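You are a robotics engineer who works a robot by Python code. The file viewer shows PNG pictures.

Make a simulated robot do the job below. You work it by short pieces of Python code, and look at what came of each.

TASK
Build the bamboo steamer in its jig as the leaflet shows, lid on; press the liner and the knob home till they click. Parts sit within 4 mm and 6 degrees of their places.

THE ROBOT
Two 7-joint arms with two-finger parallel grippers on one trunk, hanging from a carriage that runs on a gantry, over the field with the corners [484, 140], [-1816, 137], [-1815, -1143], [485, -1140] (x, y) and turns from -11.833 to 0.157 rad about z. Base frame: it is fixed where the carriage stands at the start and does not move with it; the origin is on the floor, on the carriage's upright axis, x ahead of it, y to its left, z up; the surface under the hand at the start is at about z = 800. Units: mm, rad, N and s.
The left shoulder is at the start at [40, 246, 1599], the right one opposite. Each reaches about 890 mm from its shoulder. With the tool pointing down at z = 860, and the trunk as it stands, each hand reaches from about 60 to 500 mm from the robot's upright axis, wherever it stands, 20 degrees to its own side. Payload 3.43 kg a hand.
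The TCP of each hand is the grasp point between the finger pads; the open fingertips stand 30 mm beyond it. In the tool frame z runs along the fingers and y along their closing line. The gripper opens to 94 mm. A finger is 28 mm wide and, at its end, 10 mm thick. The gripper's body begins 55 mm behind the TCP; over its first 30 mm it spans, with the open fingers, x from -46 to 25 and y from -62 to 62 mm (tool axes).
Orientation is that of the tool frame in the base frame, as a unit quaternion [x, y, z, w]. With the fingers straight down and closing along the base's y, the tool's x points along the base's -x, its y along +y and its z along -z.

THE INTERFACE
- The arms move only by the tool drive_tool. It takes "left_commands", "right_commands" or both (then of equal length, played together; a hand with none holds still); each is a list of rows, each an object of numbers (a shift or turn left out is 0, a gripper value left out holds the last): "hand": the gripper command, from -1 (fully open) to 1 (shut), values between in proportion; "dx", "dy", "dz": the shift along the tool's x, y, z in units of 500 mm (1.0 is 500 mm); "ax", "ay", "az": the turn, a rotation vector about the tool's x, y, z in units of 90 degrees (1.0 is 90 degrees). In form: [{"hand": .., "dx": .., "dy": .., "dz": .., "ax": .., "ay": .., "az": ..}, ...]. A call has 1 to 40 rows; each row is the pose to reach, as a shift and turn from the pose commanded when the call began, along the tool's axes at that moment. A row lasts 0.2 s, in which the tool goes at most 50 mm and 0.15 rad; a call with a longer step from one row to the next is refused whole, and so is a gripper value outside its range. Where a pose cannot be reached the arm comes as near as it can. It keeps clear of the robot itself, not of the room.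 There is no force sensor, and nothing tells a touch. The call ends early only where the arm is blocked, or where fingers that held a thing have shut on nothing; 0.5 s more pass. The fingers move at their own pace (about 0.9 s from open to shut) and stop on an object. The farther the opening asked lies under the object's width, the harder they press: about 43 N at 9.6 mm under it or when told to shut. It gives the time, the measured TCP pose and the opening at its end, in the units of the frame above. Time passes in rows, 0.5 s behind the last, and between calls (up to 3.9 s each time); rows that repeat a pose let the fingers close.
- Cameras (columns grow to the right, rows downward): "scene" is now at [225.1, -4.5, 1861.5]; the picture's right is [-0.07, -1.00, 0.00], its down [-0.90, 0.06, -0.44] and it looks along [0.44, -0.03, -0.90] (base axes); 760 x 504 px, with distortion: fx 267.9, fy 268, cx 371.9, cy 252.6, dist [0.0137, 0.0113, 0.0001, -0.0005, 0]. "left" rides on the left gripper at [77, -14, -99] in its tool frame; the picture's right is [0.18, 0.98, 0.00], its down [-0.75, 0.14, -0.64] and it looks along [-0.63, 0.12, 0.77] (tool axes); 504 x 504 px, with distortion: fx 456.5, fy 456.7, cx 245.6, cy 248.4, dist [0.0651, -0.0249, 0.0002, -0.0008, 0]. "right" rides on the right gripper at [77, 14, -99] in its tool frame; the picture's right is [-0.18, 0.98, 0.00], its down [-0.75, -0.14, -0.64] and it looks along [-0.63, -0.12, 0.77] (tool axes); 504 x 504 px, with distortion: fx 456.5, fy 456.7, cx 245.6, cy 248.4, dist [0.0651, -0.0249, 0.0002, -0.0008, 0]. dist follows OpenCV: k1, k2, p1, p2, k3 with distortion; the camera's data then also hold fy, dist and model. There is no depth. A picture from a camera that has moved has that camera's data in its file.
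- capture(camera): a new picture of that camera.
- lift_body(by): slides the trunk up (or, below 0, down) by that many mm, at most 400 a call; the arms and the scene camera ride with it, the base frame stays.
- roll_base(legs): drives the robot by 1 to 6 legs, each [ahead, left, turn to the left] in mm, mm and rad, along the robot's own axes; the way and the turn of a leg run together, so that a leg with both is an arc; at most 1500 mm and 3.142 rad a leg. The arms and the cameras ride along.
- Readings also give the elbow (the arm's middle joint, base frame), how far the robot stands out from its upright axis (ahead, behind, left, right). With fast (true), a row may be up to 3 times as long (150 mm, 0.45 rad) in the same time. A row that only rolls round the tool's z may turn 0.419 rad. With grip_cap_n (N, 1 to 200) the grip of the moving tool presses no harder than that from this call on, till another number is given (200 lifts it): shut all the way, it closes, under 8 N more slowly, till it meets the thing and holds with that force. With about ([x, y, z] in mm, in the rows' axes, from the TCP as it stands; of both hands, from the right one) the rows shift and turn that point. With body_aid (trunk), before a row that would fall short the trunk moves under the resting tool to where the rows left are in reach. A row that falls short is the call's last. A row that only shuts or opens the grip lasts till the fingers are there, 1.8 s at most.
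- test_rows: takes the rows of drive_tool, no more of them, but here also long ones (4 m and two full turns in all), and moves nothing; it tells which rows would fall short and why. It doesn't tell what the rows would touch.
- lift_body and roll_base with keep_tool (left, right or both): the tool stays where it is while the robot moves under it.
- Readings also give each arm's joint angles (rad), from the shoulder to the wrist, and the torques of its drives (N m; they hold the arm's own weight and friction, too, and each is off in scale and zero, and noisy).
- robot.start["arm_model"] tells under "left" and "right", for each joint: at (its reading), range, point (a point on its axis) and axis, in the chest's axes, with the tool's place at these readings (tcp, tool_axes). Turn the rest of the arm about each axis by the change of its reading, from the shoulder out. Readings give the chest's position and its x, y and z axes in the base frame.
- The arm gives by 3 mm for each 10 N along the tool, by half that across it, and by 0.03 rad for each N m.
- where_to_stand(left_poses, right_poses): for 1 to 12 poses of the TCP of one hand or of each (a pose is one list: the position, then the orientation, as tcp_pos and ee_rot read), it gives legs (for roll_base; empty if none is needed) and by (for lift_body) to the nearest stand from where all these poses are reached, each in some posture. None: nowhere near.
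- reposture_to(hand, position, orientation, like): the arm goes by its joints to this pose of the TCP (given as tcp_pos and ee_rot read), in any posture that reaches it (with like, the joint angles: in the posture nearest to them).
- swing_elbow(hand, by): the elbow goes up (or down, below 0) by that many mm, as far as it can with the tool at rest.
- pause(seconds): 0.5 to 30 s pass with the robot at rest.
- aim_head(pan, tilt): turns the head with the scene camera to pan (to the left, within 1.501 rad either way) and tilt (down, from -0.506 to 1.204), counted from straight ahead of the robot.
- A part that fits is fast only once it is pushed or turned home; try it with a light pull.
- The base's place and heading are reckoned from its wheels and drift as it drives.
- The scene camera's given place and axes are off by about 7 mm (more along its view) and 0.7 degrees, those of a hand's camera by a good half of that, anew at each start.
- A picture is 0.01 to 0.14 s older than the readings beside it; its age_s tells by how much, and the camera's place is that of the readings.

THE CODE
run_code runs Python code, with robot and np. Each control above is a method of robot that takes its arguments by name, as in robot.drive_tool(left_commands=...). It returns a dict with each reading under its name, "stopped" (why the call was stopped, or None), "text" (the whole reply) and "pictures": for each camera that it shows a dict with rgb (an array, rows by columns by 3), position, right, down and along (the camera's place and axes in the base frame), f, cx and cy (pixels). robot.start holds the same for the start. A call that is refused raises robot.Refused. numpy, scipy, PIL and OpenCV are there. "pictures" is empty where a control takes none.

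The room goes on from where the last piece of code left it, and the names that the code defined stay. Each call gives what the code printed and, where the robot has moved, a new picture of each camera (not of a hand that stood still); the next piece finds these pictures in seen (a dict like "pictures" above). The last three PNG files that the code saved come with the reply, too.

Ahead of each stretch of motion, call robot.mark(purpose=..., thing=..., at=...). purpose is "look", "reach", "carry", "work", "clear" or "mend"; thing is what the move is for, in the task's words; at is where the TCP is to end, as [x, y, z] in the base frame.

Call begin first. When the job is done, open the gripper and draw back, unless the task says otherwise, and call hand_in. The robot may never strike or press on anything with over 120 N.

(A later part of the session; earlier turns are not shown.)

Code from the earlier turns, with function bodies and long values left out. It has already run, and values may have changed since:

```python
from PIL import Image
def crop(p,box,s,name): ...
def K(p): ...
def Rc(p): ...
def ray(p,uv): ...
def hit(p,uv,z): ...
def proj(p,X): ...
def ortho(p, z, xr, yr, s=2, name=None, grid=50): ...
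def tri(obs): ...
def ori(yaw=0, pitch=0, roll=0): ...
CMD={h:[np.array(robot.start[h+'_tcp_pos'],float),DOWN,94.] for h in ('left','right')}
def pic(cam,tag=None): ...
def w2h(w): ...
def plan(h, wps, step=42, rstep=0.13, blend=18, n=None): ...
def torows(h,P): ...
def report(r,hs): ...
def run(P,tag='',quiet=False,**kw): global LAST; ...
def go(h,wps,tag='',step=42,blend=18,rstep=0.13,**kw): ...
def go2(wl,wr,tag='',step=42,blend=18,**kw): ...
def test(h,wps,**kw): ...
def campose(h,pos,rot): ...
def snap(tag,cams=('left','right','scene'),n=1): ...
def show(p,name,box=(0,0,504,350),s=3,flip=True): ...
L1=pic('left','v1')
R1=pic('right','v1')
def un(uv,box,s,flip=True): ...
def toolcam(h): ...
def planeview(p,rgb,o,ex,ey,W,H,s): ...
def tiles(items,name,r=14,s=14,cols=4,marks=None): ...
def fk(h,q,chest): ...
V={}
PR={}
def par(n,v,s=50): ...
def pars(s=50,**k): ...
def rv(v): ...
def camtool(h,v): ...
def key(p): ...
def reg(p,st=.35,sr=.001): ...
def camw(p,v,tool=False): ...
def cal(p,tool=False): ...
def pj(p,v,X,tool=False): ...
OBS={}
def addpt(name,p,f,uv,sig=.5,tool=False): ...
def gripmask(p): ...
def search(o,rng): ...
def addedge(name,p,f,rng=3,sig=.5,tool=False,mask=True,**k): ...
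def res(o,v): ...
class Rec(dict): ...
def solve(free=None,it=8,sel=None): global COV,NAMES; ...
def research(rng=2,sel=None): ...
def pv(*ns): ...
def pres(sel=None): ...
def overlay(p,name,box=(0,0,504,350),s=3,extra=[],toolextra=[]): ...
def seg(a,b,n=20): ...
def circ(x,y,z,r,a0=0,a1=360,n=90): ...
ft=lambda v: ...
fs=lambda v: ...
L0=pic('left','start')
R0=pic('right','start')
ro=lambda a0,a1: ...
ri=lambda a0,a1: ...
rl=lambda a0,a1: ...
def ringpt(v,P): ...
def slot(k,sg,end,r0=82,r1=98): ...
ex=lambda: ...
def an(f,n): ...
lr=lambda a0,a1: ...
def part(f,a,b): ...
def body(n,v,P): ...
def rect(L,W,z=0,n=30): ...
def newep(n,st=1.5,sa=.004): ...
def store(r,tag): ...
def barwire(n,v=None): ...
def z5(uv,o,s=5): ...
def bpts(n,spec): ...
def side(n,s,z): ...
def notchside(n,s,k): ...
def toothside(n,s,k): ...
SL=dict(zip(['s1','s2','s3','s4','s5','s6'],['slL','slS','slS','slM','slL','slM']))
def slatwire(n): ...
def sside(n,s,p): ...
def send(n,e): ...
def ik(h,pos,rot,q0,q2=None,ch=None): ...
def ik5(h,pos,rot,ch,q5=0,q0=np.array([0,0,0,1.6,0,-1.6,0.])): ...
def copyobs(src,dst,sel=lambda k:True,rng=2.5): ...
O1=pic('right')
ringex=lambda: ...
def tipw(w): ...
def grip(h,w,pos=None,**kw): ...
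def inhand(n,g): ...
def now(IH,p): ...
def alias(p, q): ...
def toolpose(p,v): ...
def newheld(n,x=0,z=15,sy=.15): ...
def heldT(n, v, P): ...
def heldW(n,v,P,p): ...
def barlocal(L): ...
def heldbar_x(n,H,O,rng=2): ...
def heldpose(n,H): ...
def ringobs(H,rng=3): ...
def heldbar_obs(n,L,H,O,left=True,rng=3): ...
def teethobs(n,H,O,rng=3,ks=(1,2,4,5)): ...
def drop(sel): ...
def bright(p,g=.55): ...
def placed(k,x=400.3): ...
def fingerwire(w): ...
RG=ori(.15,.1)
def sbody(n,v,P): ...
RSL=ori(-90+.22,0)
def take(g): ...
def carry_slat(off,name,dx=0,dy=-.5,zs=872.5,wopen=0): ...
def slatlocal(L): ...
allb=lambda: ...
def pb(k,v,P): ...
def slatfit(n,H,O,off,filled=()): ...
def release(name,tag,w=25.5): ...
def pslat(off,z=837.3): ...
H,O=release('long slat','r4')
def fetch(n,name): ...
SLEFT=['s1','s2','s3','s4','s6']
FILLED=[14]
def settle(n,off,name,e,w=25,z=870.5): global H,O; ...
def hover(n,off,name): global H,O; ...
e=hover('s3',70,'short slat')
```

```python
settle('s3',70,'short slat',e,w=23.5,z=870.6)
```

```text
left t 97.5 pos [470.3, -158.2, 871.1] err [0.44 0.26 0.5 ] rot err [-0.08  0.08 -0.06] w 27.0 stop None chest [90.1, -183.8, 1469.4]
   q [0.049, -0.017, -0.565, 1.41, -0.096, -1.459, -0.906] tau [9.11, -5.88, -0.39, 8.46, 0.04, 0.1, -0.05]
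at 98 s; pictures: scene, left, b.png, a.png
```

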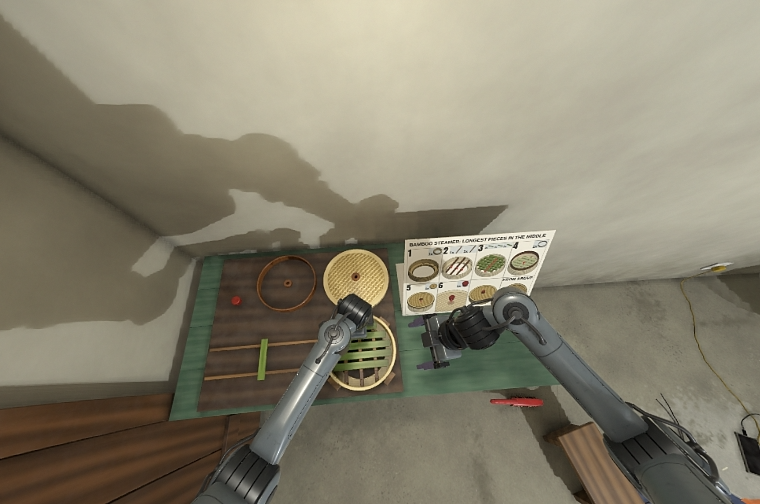

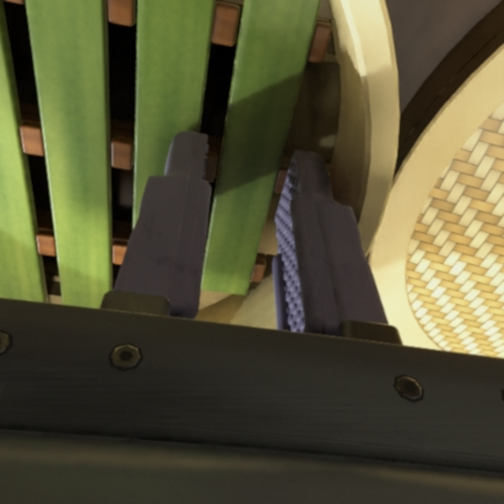

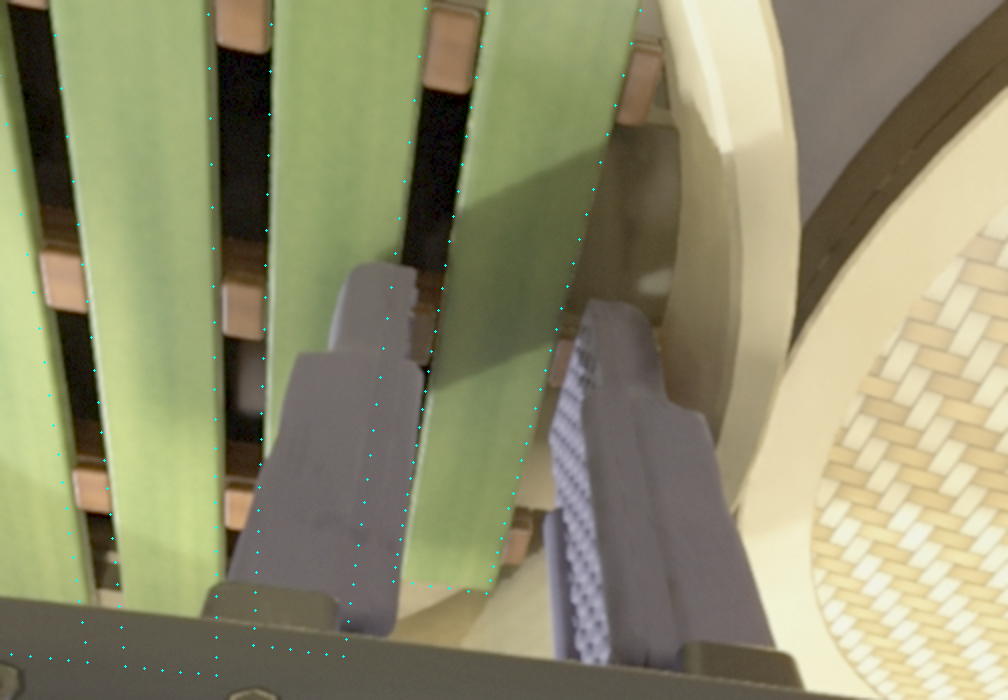

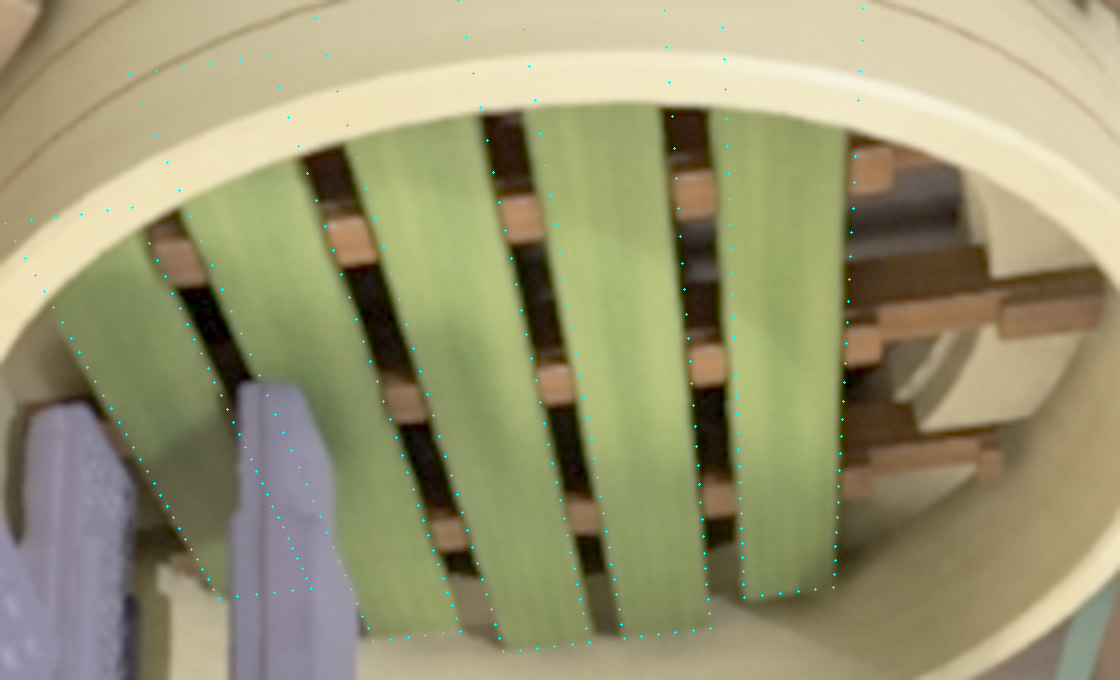

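```python
OLD=dict(OBS);V_old=dict(V)
def fetch(n,name,away=0):
    c=sbody(n,V,[(0,0,0)])[0];g=np.array([c[0]-.2,c[1]+.1,852.]);p=CMD['left'][0].copy()
    robot.mark(purpose="reach",thing=name,at=g.round(1).tolist())
    P=[(p+[away,0,2],RSL,CMD['left'][2])]+plan('left',[((p[0]+away*3,p[1],905),),((p[0]+(g[0]-p[0])*.15,p[1]+15,924),ori(-84),28),((g[0],g[1],912),RG),(g+[0,0,5],)],step=44,rstep=.145,blend=8)+[(g+[0,0,1],RG,28),(g,RG,28)]
    r=run({'left':P});snap('g'+n,('left','right'));G=pic('left')
    for s in(-1,1):addedge('%s_s%d'%(n,s),G,sside(n,s,G),4,neff=4)
    addedge('%s_e1'%n,G,send(n,1),3,neff=2)
    solve(free=lambda k:k.startswith(key(G)),it=4);pv(*[key(G)+str(i) for i in range(6)])
    r=run({'left':[(g,RG,0),(g,RG,0)]},quiet=True);print('width',r['left_width']);assert 17<r['left_width']<21
    SLEFT.remove(n);T,R=toolpose(G,V);d=(c-T)@R;newheld('h'+n,d[0],d[2],.2);PR['h'+n+'_x']=(d[0],.3);PR['h'+n+'_z']=(d[2],.3);PR['h'+n+'_p']=(0,.002);print('in hand',d)
CMD['left'][2]=27
fetch('s2','second short slat',-1.5)
O=pic('right');alias(O,O1)
OBS.clear()
before={n:V[n] for n in('cx','cy','cyaw','p-1x','p0x','p1x')}
for n in('cx','cy','p-1x','p0x','p1x'):PR[n]=(V[n],1.5)
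addedge('ro',O,ro(-25,215),3,neff=12);addedge('ri',O,ri(225,310),3)
for k in(-1,0,1):
    for j in range(1,6):
        for s in(-1,1):addedge('pb%d_%d%d'%(k,j,s),O,(lambda k,j,s:lambda v:pb(k,v,seg(((j-3)*28+s*3.1,-1,-.2),((j-3)*28+s*3.1,3,-.2),3)))(k,j,s),2.5,neff=1,tw=(-.5,.5))
for i in range(2):solve(free=lambda k:k in before);research(1.5)
print(before);pv(*before)
overlay(bright(O),'a.png',extra=[placed(k,V['p%dx'%k]) for k in(-1,0,1)],box=(70,50,420,270),s=4)
```

```text
left t 101.4 pos [402.1, 142.1, 850.9] err [ 0.32  0.28 -1.1 ] rot err [-0.11 -0.01 -0.15] w 27.6 stop None chest [90.1, -183.8, 1469.0]
   q [-0.248, -0.14, 0.265, 1.677, 0.361, -1.388, -0.644] tau [3.95, 1.43, -1.63, 8.2, 0.15, 0.06, 0.07]
left_gs2_0=-0.23±0.27  left_gs2_1=-0.34±0.08  left_gs2_2=-0.14±0.25  left_gs2_3=-0.01±0.06  left_gs2_4=0.01±0.06  left_gs2_5=0.01±0.05
width 19.0
in hand [-0.42  0.24 29.55]
{'cx': np.float64(399.61963391693473), 'cy': np.float64(-158.15962450685143), 'cyaw': np.float64(0.004071344150722728), 'p-1x': np.float64(400.21381334835417), 'p0x': np.float64(399.99250991041936), 'p1x': np.float64(400.2183253758074)}
cx=400.95±0.19  cy=-158.35±0.12  cyaw=-0.00±0.57  p-1x=400.87±0.13  p0x=400.41±0.15  p1x=400.47±0.28
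at 103 s; pictures: scene, left, a.png
```

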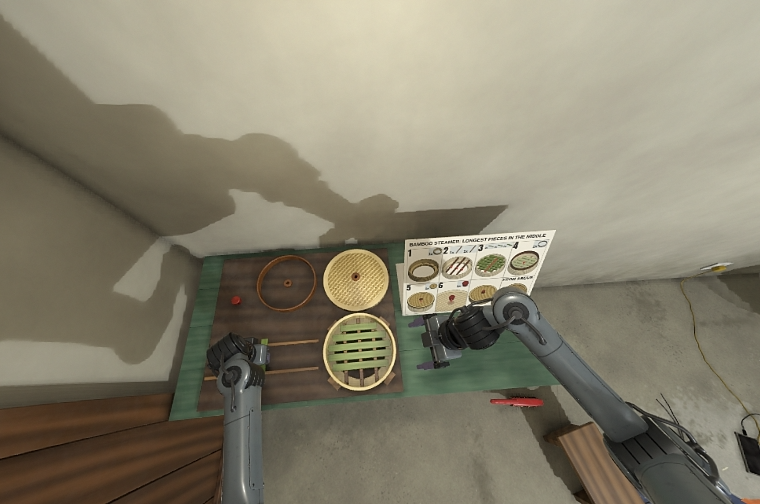

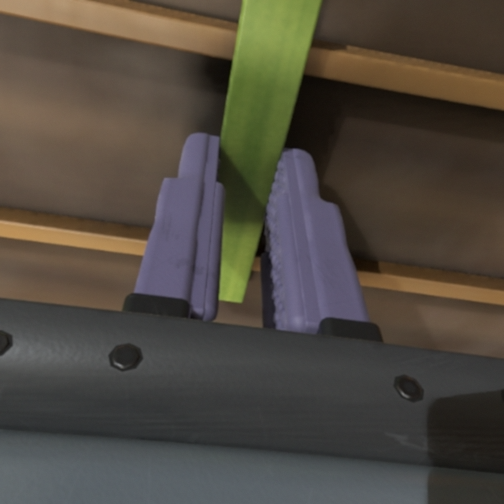

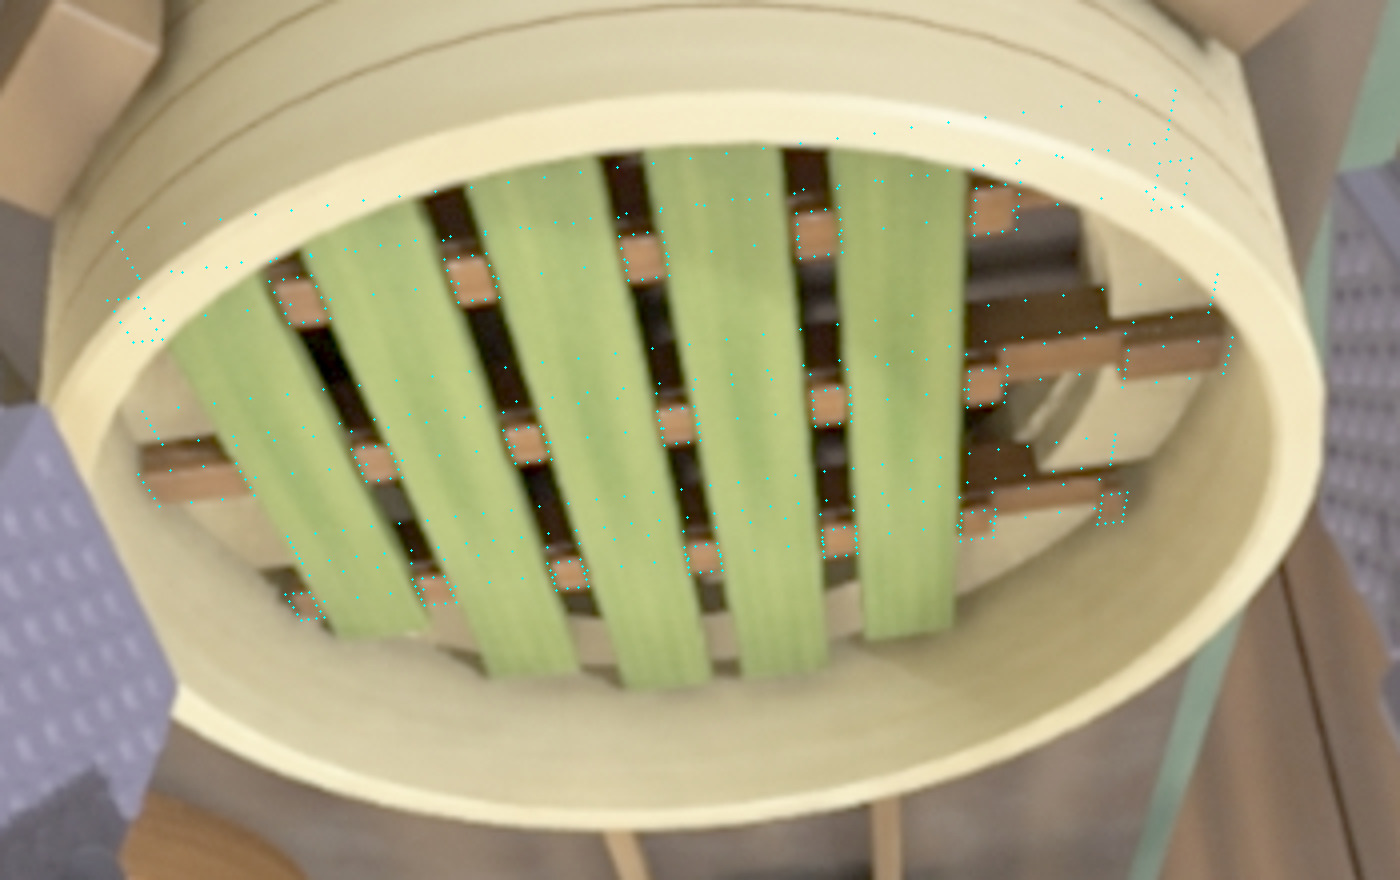

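```python
XB=401.2;V['cyaw']=.004;PR['cyaw']=(.004,.003)
_solve=solve
FREE=lambda k:k in('cx','cy','cyaw','p-1x','p0x','p1x') or k.startswith('hs2') or k.startswith('left_hs2_')
def solve(free=None,it=8,sel=None):_solve(free or FREE,it,sel)
e=hover('s2',-70,'second short slat')
```

```text
left t 106.4 pos [330.1, -157.5, 871.2] err [-0.07  1.15  0.1 ] rot err [-0.    0.   -0.06] w 19.0 stop None chest [90.1, -183.7, 1469.0]
   q [-0.178, 0.197, -0.81, 1.723, -0.035, -1.459, -0.703] tau [2.58, -2.97, -0.07, 8.46, -0.02, 0.09, -0.01]
slat centre [ 330.   -158.56  842.03] x err mid,left,right [-0.4  -0.14 -0.74] y err -0.17
p-1x=400.86±0.13  p0x=400.39±0.14  p1x=400.02±0.21  pz=837.42±0.00  hs2_y=0.00±0.08  hs2_z=29.26±0.28  hs2_w=0.01±0.10  left_hs2_0=-0.15±0.24  left_hs2_1=0.51±0.19  left_hs2_2=0.18±0.28  left_hs2_3=-0.01±0.06  left_hs2_4=-0.01±0.06  left_hs2_5=0.01±0.06
at 106 s; pictures: scene, left, b.png, a.png
```

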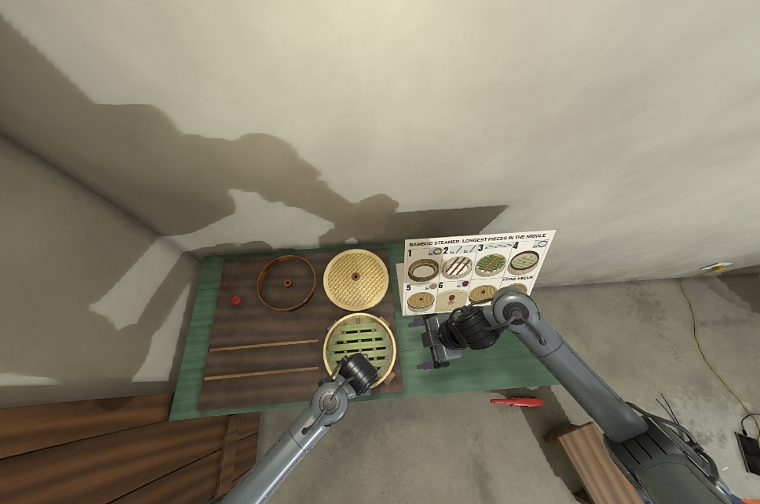

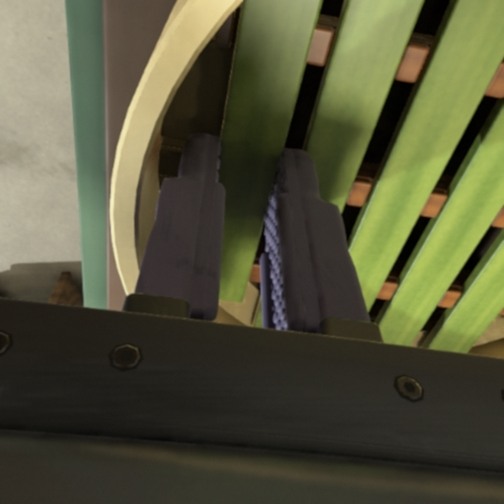

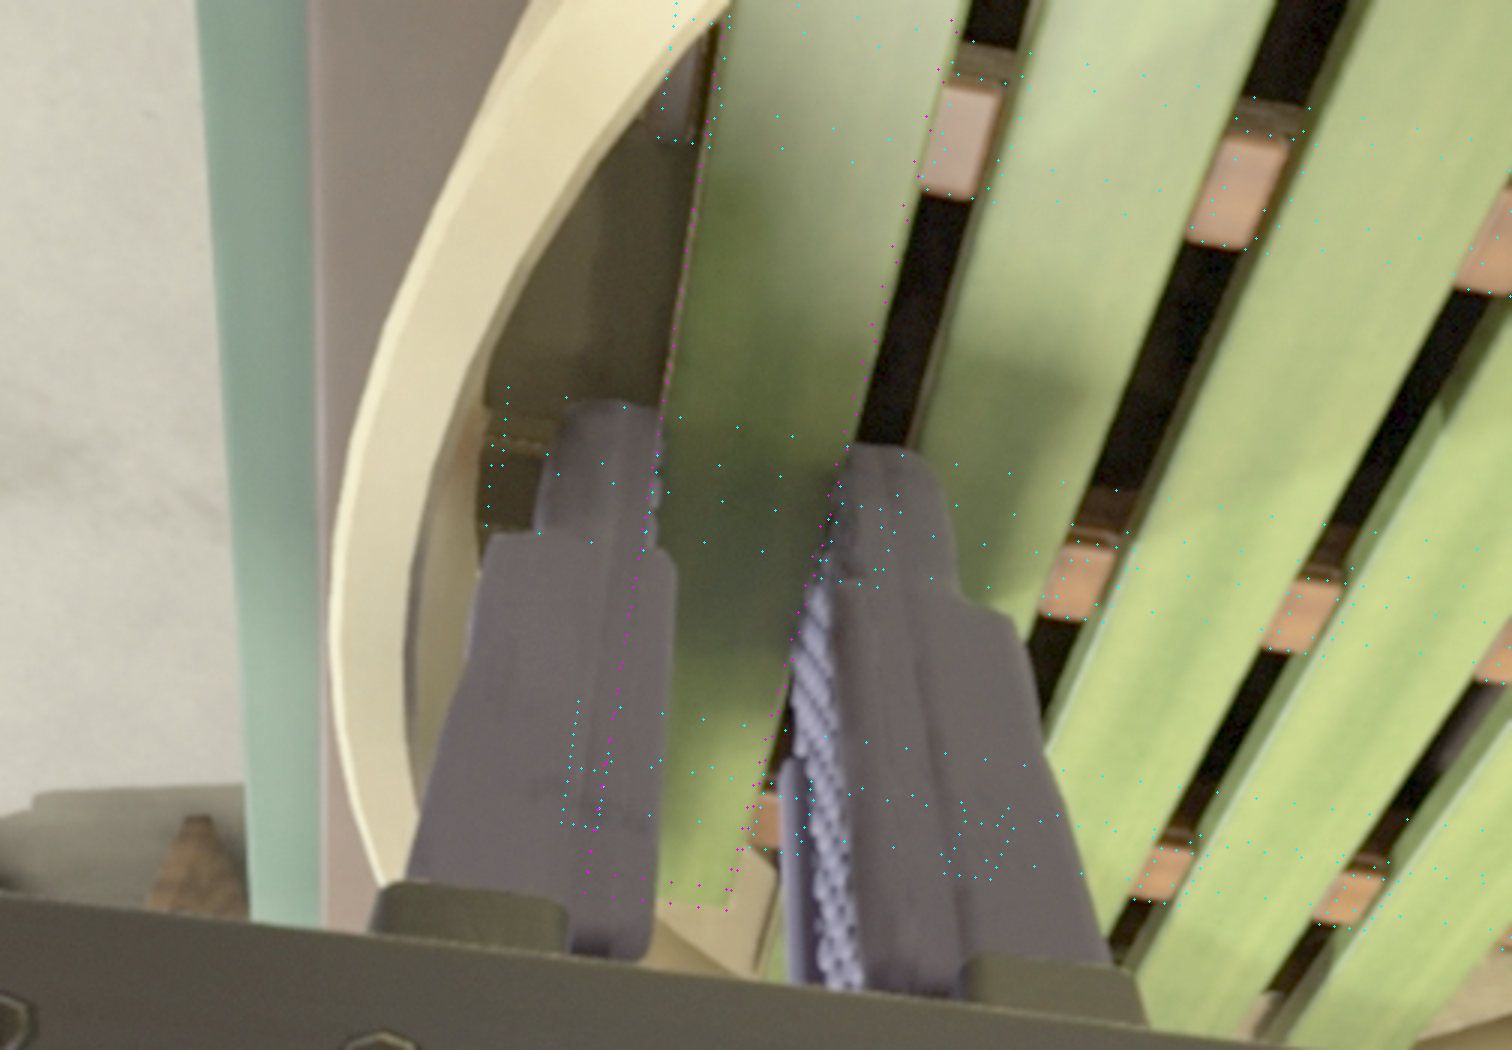

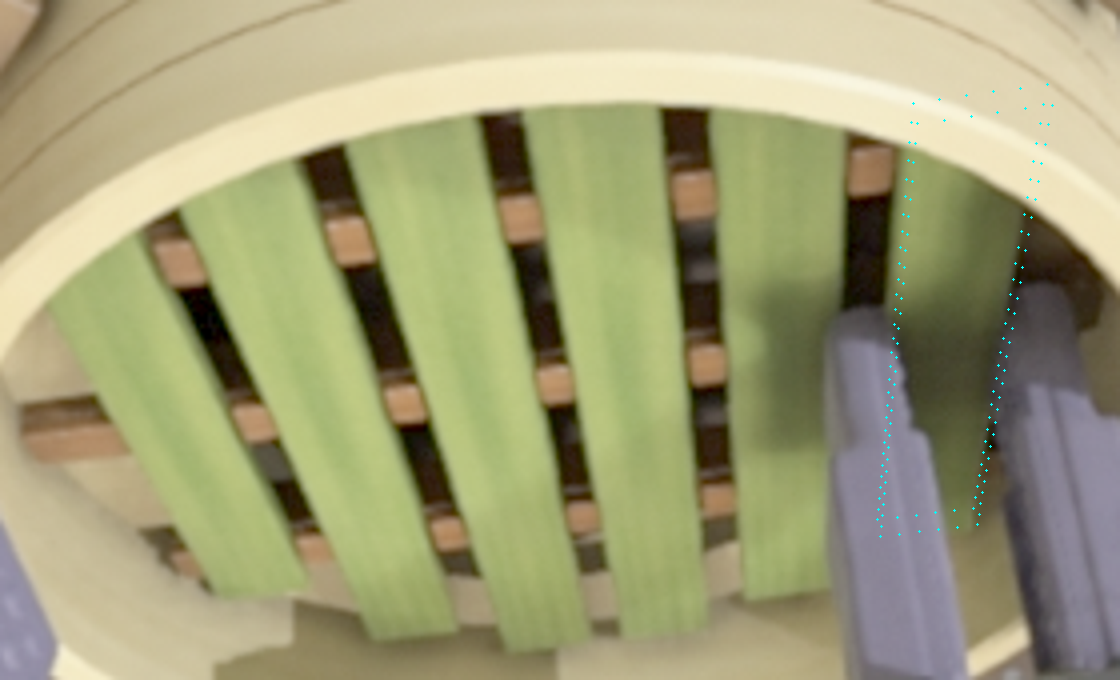

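```python
settle('s2',-70,'second short slat',(0.1,0),w=25,z=870.8)
```

```text
left t 107.6 pos [329.8, -157.9, 870.9] err [-0.29  0.75  0.1 ] rot err [ 0.    0.   -0.06] w 27.2 stop None chest [90.0, -183.8, 1469.0]
   q [-0.178, 0.197, -0.812, 1.721, -0.033, -1.457, -0.702] tau [2.43, -3.14, -0.19, 8.34, 0.0, 0.0, 0.06]
at 108 s; pictures: scene, left, b.png, a.png
```

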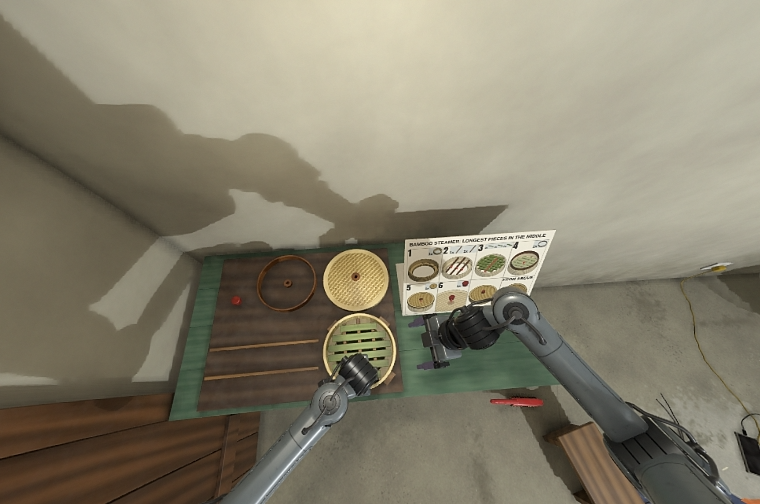

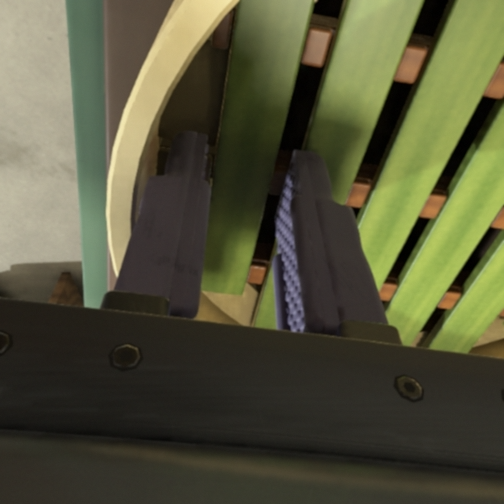

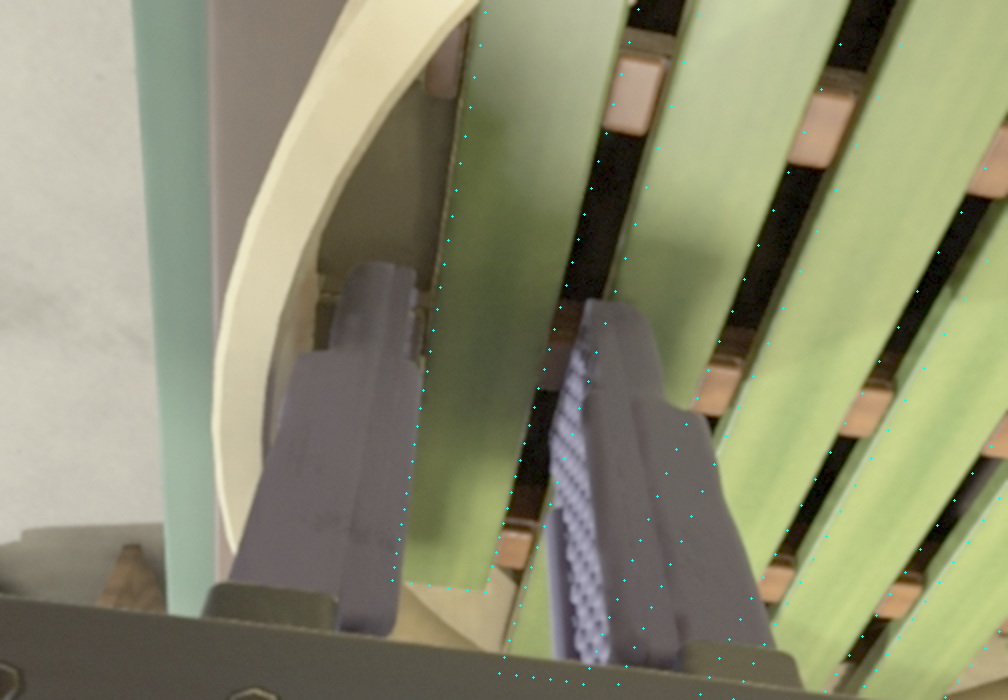

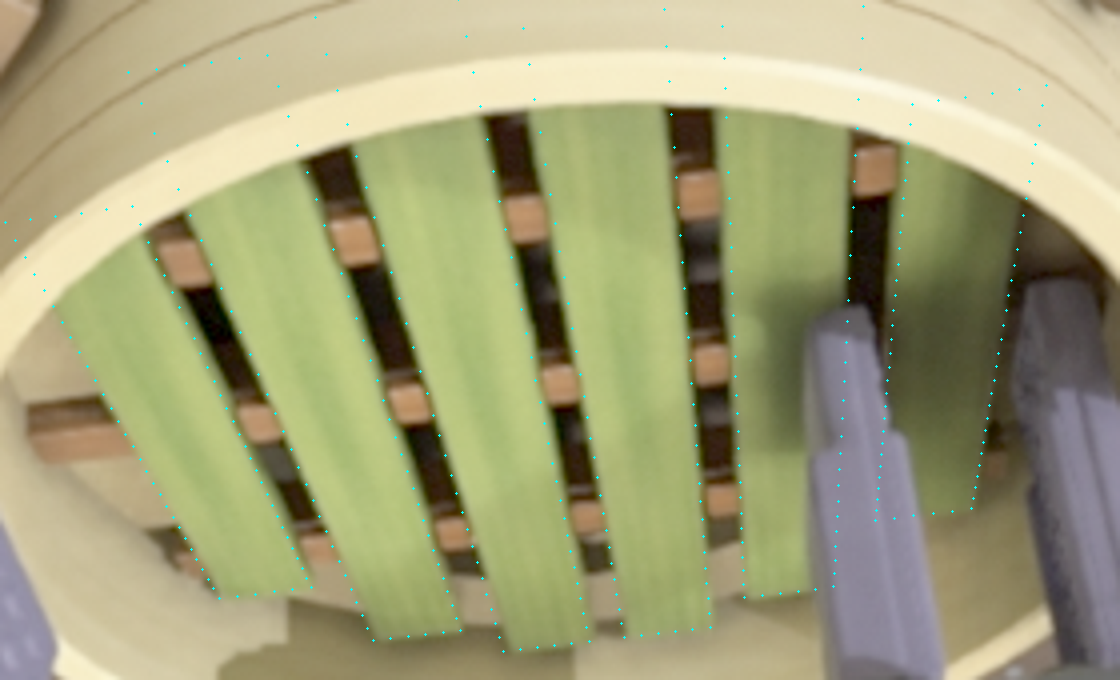

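```python
solve=_solve
pars(15,nx=638,ny=80,nz=840,nro=99.5,nri=94.5);par('nb',809.5,.5)
linerex=lambda:[circ(V['nx'],V['ny'],V['nz'],V['nro']),circ(V['nx'],V['ny'],V['nz'],V['nri']),circ(V['nx'],V['ny'],V['nb'],V['nro'])]
def multi(items,name,ex):
    ims=[]
    for p,box,s in items:
        overlay(bright(p),'/tmp/x.jpg',box=box,s=s,extra=ex);ims.append(np.array(Image.open('/tmp/x.jpg')))
    h=max(i.shape[0] for i in ims);Image.fromarray(np.hstack([np.pad(i,((0,h-i.shape[0]),(0,4),(0,0))) for i in ims])).save(name)
multi([(L0,(0,0,80,140),6),(L1,(65,230,155,320),6),(O1,(75,240,165,340),6)],'a.png',linerex())
multi([(R0,(430,20,504,120),7),(R1,(400,255,460,310),7)],'b.png',linerex())
sc=pic('scene');ortho(sc,825,(500,800),(-300,300),2.5,'c.png')
```

```text
at 108 s; pictures: a.png, b.png, c.png
```

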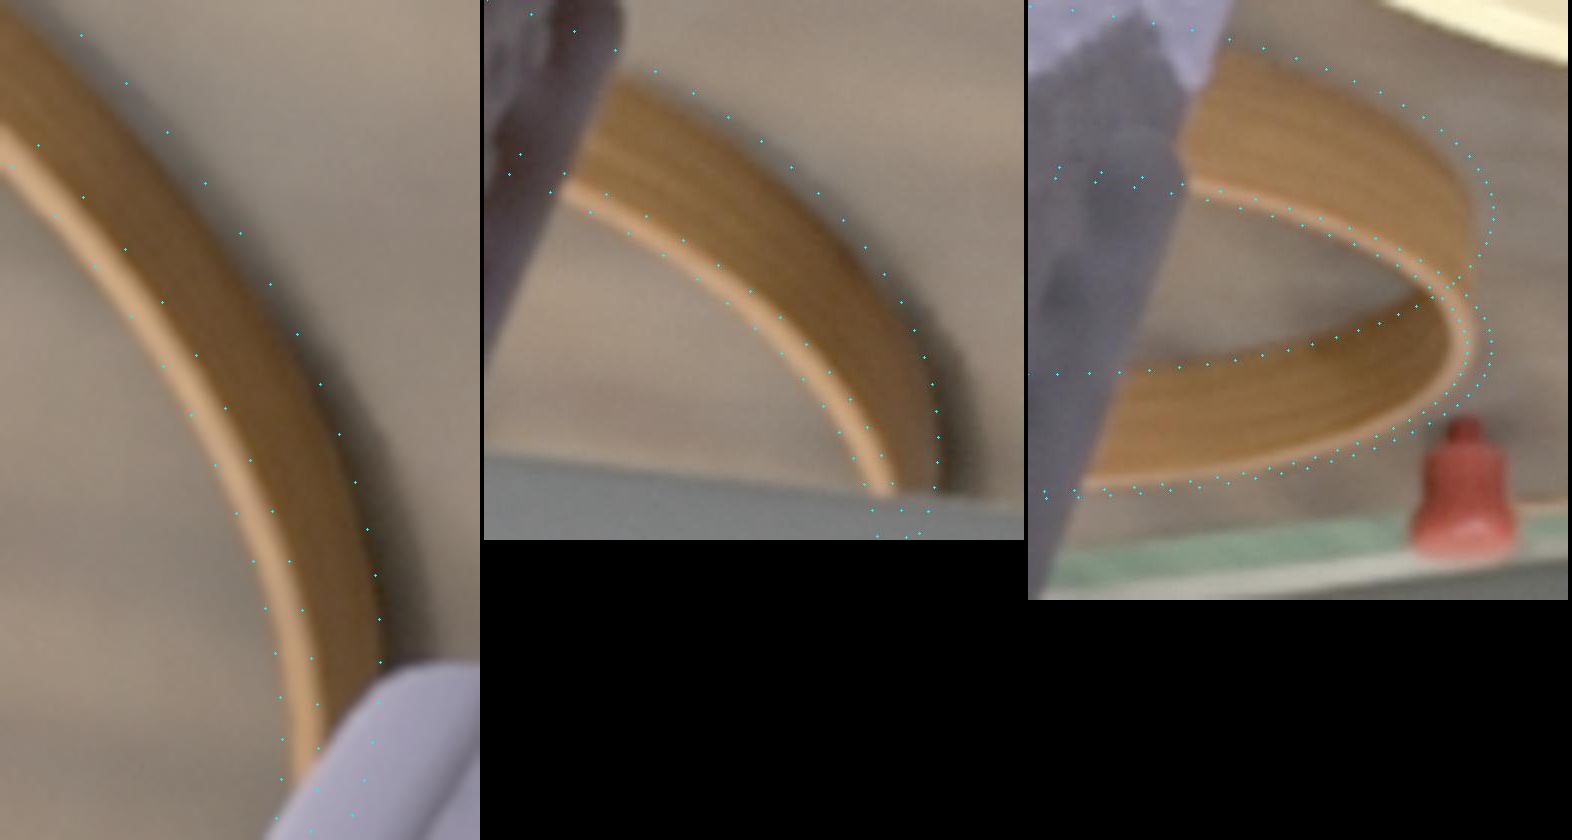

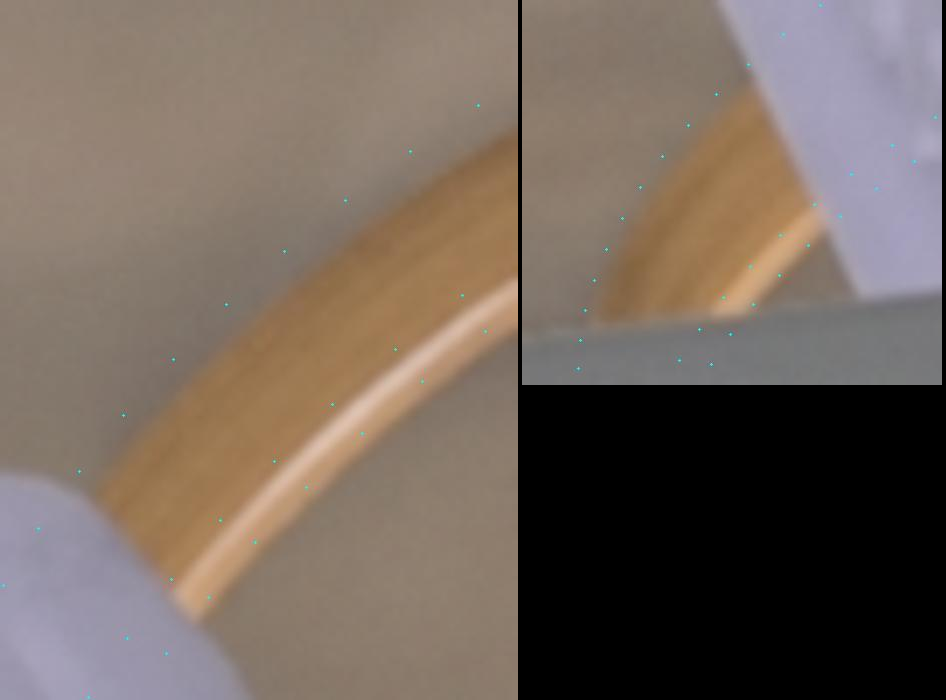

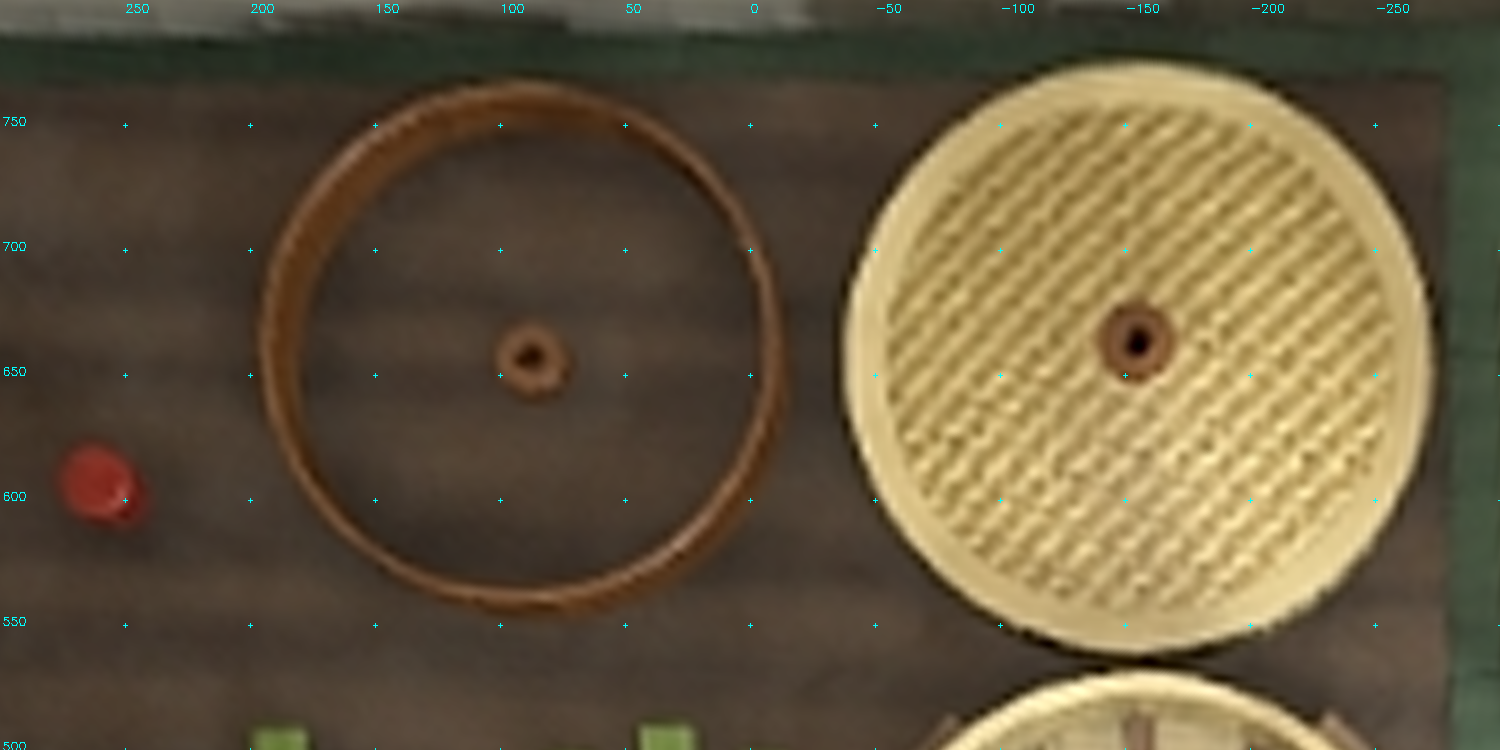

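```python
V.update(nx=640,nz=839,nri=95.3)
nri=lambda a0,a1:(lambda v:circ(v['nx'],v['ny'],v['nz'],v['nri'],a0,a1,40))
nro=lambda a0,a1:(lambda v:circ(v['nx'],v['ny'],v['nz'],v['nro'],a0,a1,40))
OBS.clear()
addedge('nri',L0,nri(70,140),2.5);addedge('nri',L1,nri(90,170),2.5);addedge('nri',R0,nri(200,260),2.5);addedge('nri',R1,nri(215,260),2.5);addedge('nri',O1,nri(205,260),2);addedge('nro',O1,nro(60,135),2)
NF=lambda k:k in('nx','ny','nz','nri','nro')
for i in range(2):solve(NF);research(1.5)
pv('nx','ny','nz','nri','nro');pres()
gN=np.array([V['nx']-97.5,V['ny'],880]);p=CMD['left'][0].copy();CMD['left'][2]=27
robot.mark(purpose="reach",thing="liner",at=[round(gN[0]),round(gN[1]),859])
r=run({'left':[(p+[1.5,0,2],RSL,27)]+plan('left',[((p[0]+5,p[1],905),),((p[0]+25,p[1]+20,925),RSL,28),((gN[0],gN[1],915),),(gN,)],blend=9)})
snap('gn',('left','right'));G=pic('left');O=pic('right');alias(O,O1);reg(G)
overlay(bright(G),'a.png',extra=linerex(),toolextra=[tipw(28)]);overlay(O,'b.png',extra=[pslat(f,838) for f in FILLED],box=(70,50,420,270),s=4)
```

```text
nx=638.99±0.65  ny=79.27±0.18  nz=840.01±0.33  nri=95.81±0.38  nro=95.22±1.09
left_start_nri n24 0.18/0.48; left_v1_nri n22 0.00/0.15; right_start_nri n11 -0.22/0.22; right_v1_nri n7 0.84/0.84; right_g1_nri n13 -0.21/0.21; right_g1_nro n27 -0.00/0.05
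left t 110.4 pos [540.9, 80.1, 879.3] err [-0.59  0.83 -0.7 ] rot err [ 0.    0.   -0.06] w 27.2 stop None chest [90.1, -183.7, 1469.0]
   q [0.077, 0.035, 0.068, 1.4, -0.291, -1.477, -1.346] tau [10.01, 1.56, -0.77, 8.95, 0.08, 0.11, 0.11]
at 110 s; pictures: scene, left, a.png, b.png
```

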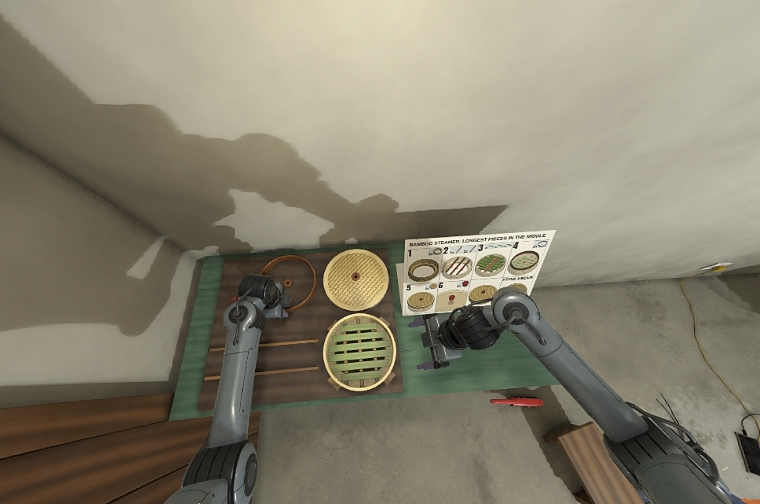

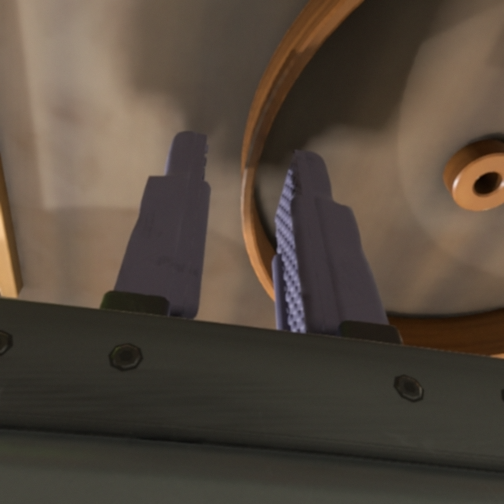

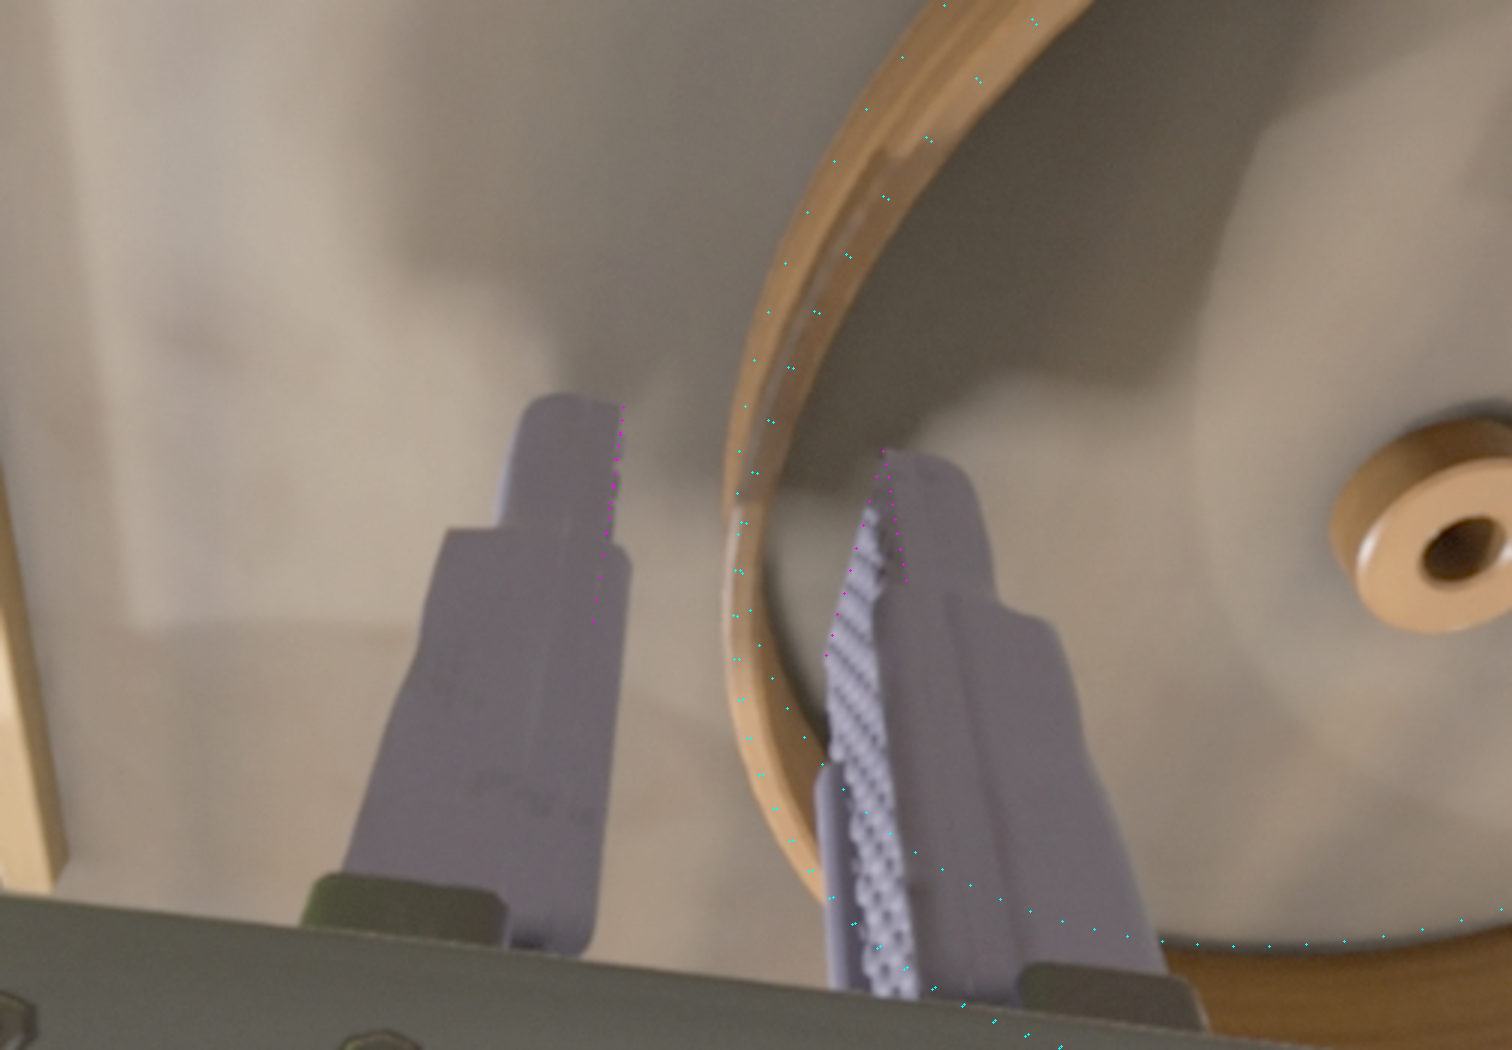

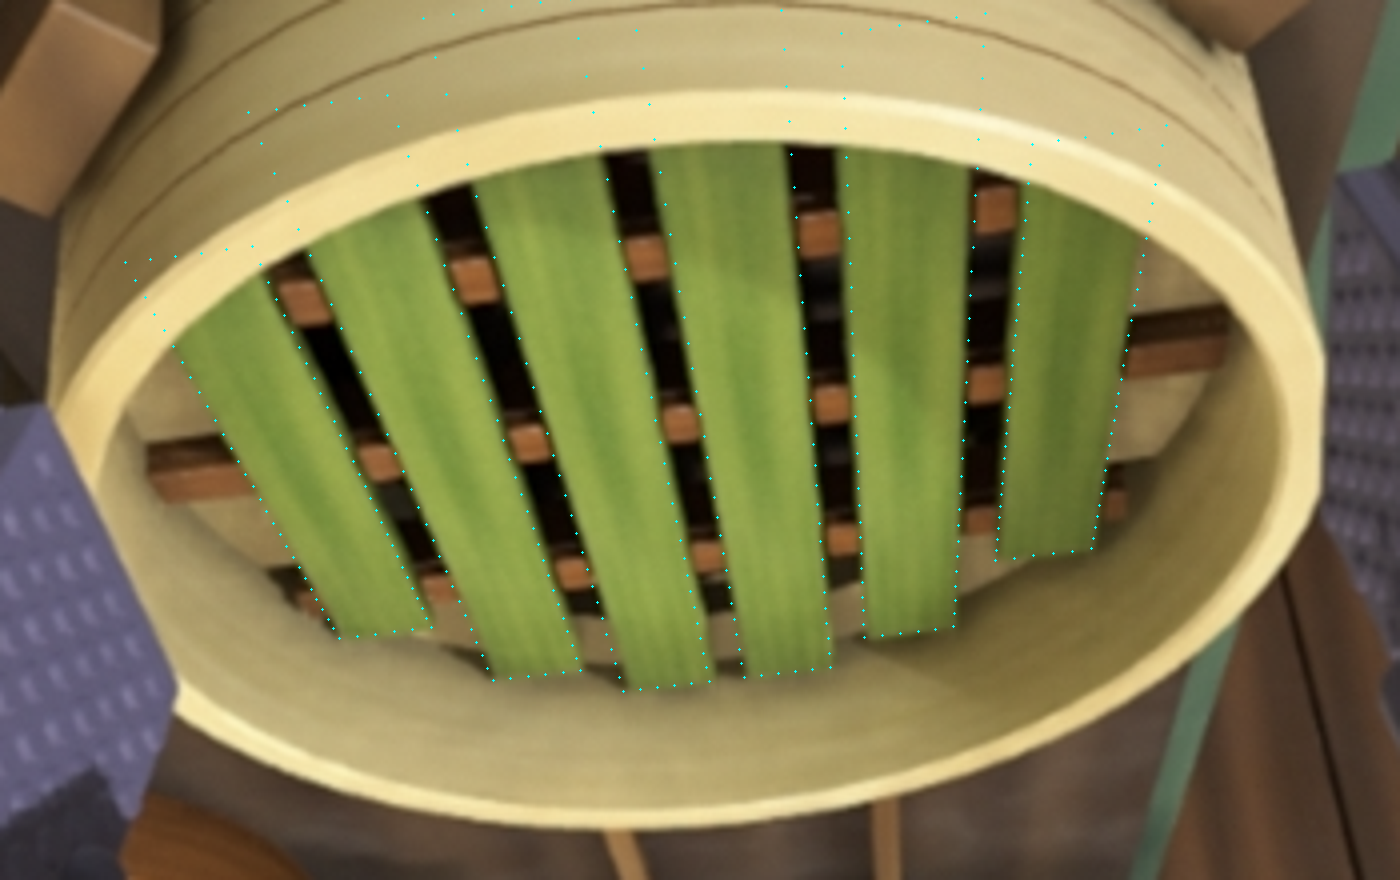

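```python
V.update(nx=641.3,nz=838,nri=95,nro=99.3,ny=79.5)
addedge('nri',G,nri(135,180),6);addedge('nro',G,nro(186,222),6)
addedge('nrib',G,lambda v:circ(v['nx'],v['ny'],v['nb'],v['nri'],238,285,40),5,sig=1.5)
for i in range(3):solve(lambda k:NF(k) or k.startswith(key(G)));research(2)
pv('nx','ny','nz','nri','nro',*[key(G)+str(i) for i in range(3)]);pres()
overlay(bright(G),'a.png',extra=linerex())
multi([(L0,(0,0,80,140),6),(L1,(65,230,155,320),6),(O1,(75,240,165,340),6)],'b.png',linerex())
```

```text
nx=641.21±0.42  ny=80.17±0.14  nz=837.90±0.19  nri=94.51±0.26  nro=99.82±0.33  left_gn_0=-0.19±0.21  left_gn_1=0.52±0.26  left_gn_2=-0.11±0.31
left_start_nri n25 0.05/0.15; left_v1_nri n22 -0.25/0.25; right_start_nri n12 0.07/0.09; right_v1_nri n5 -0.13/0.13; right_g1_nri n12 0.01/0.05; right_g1_nro n14 -0.04/0.09; left_gn_nri n31 0.02/0.29; left_gn_nro n38 -0.06/0.49; left_gn_nrib n11 1.04/1.04
at 110 s; pictures: a.png, b.png
```

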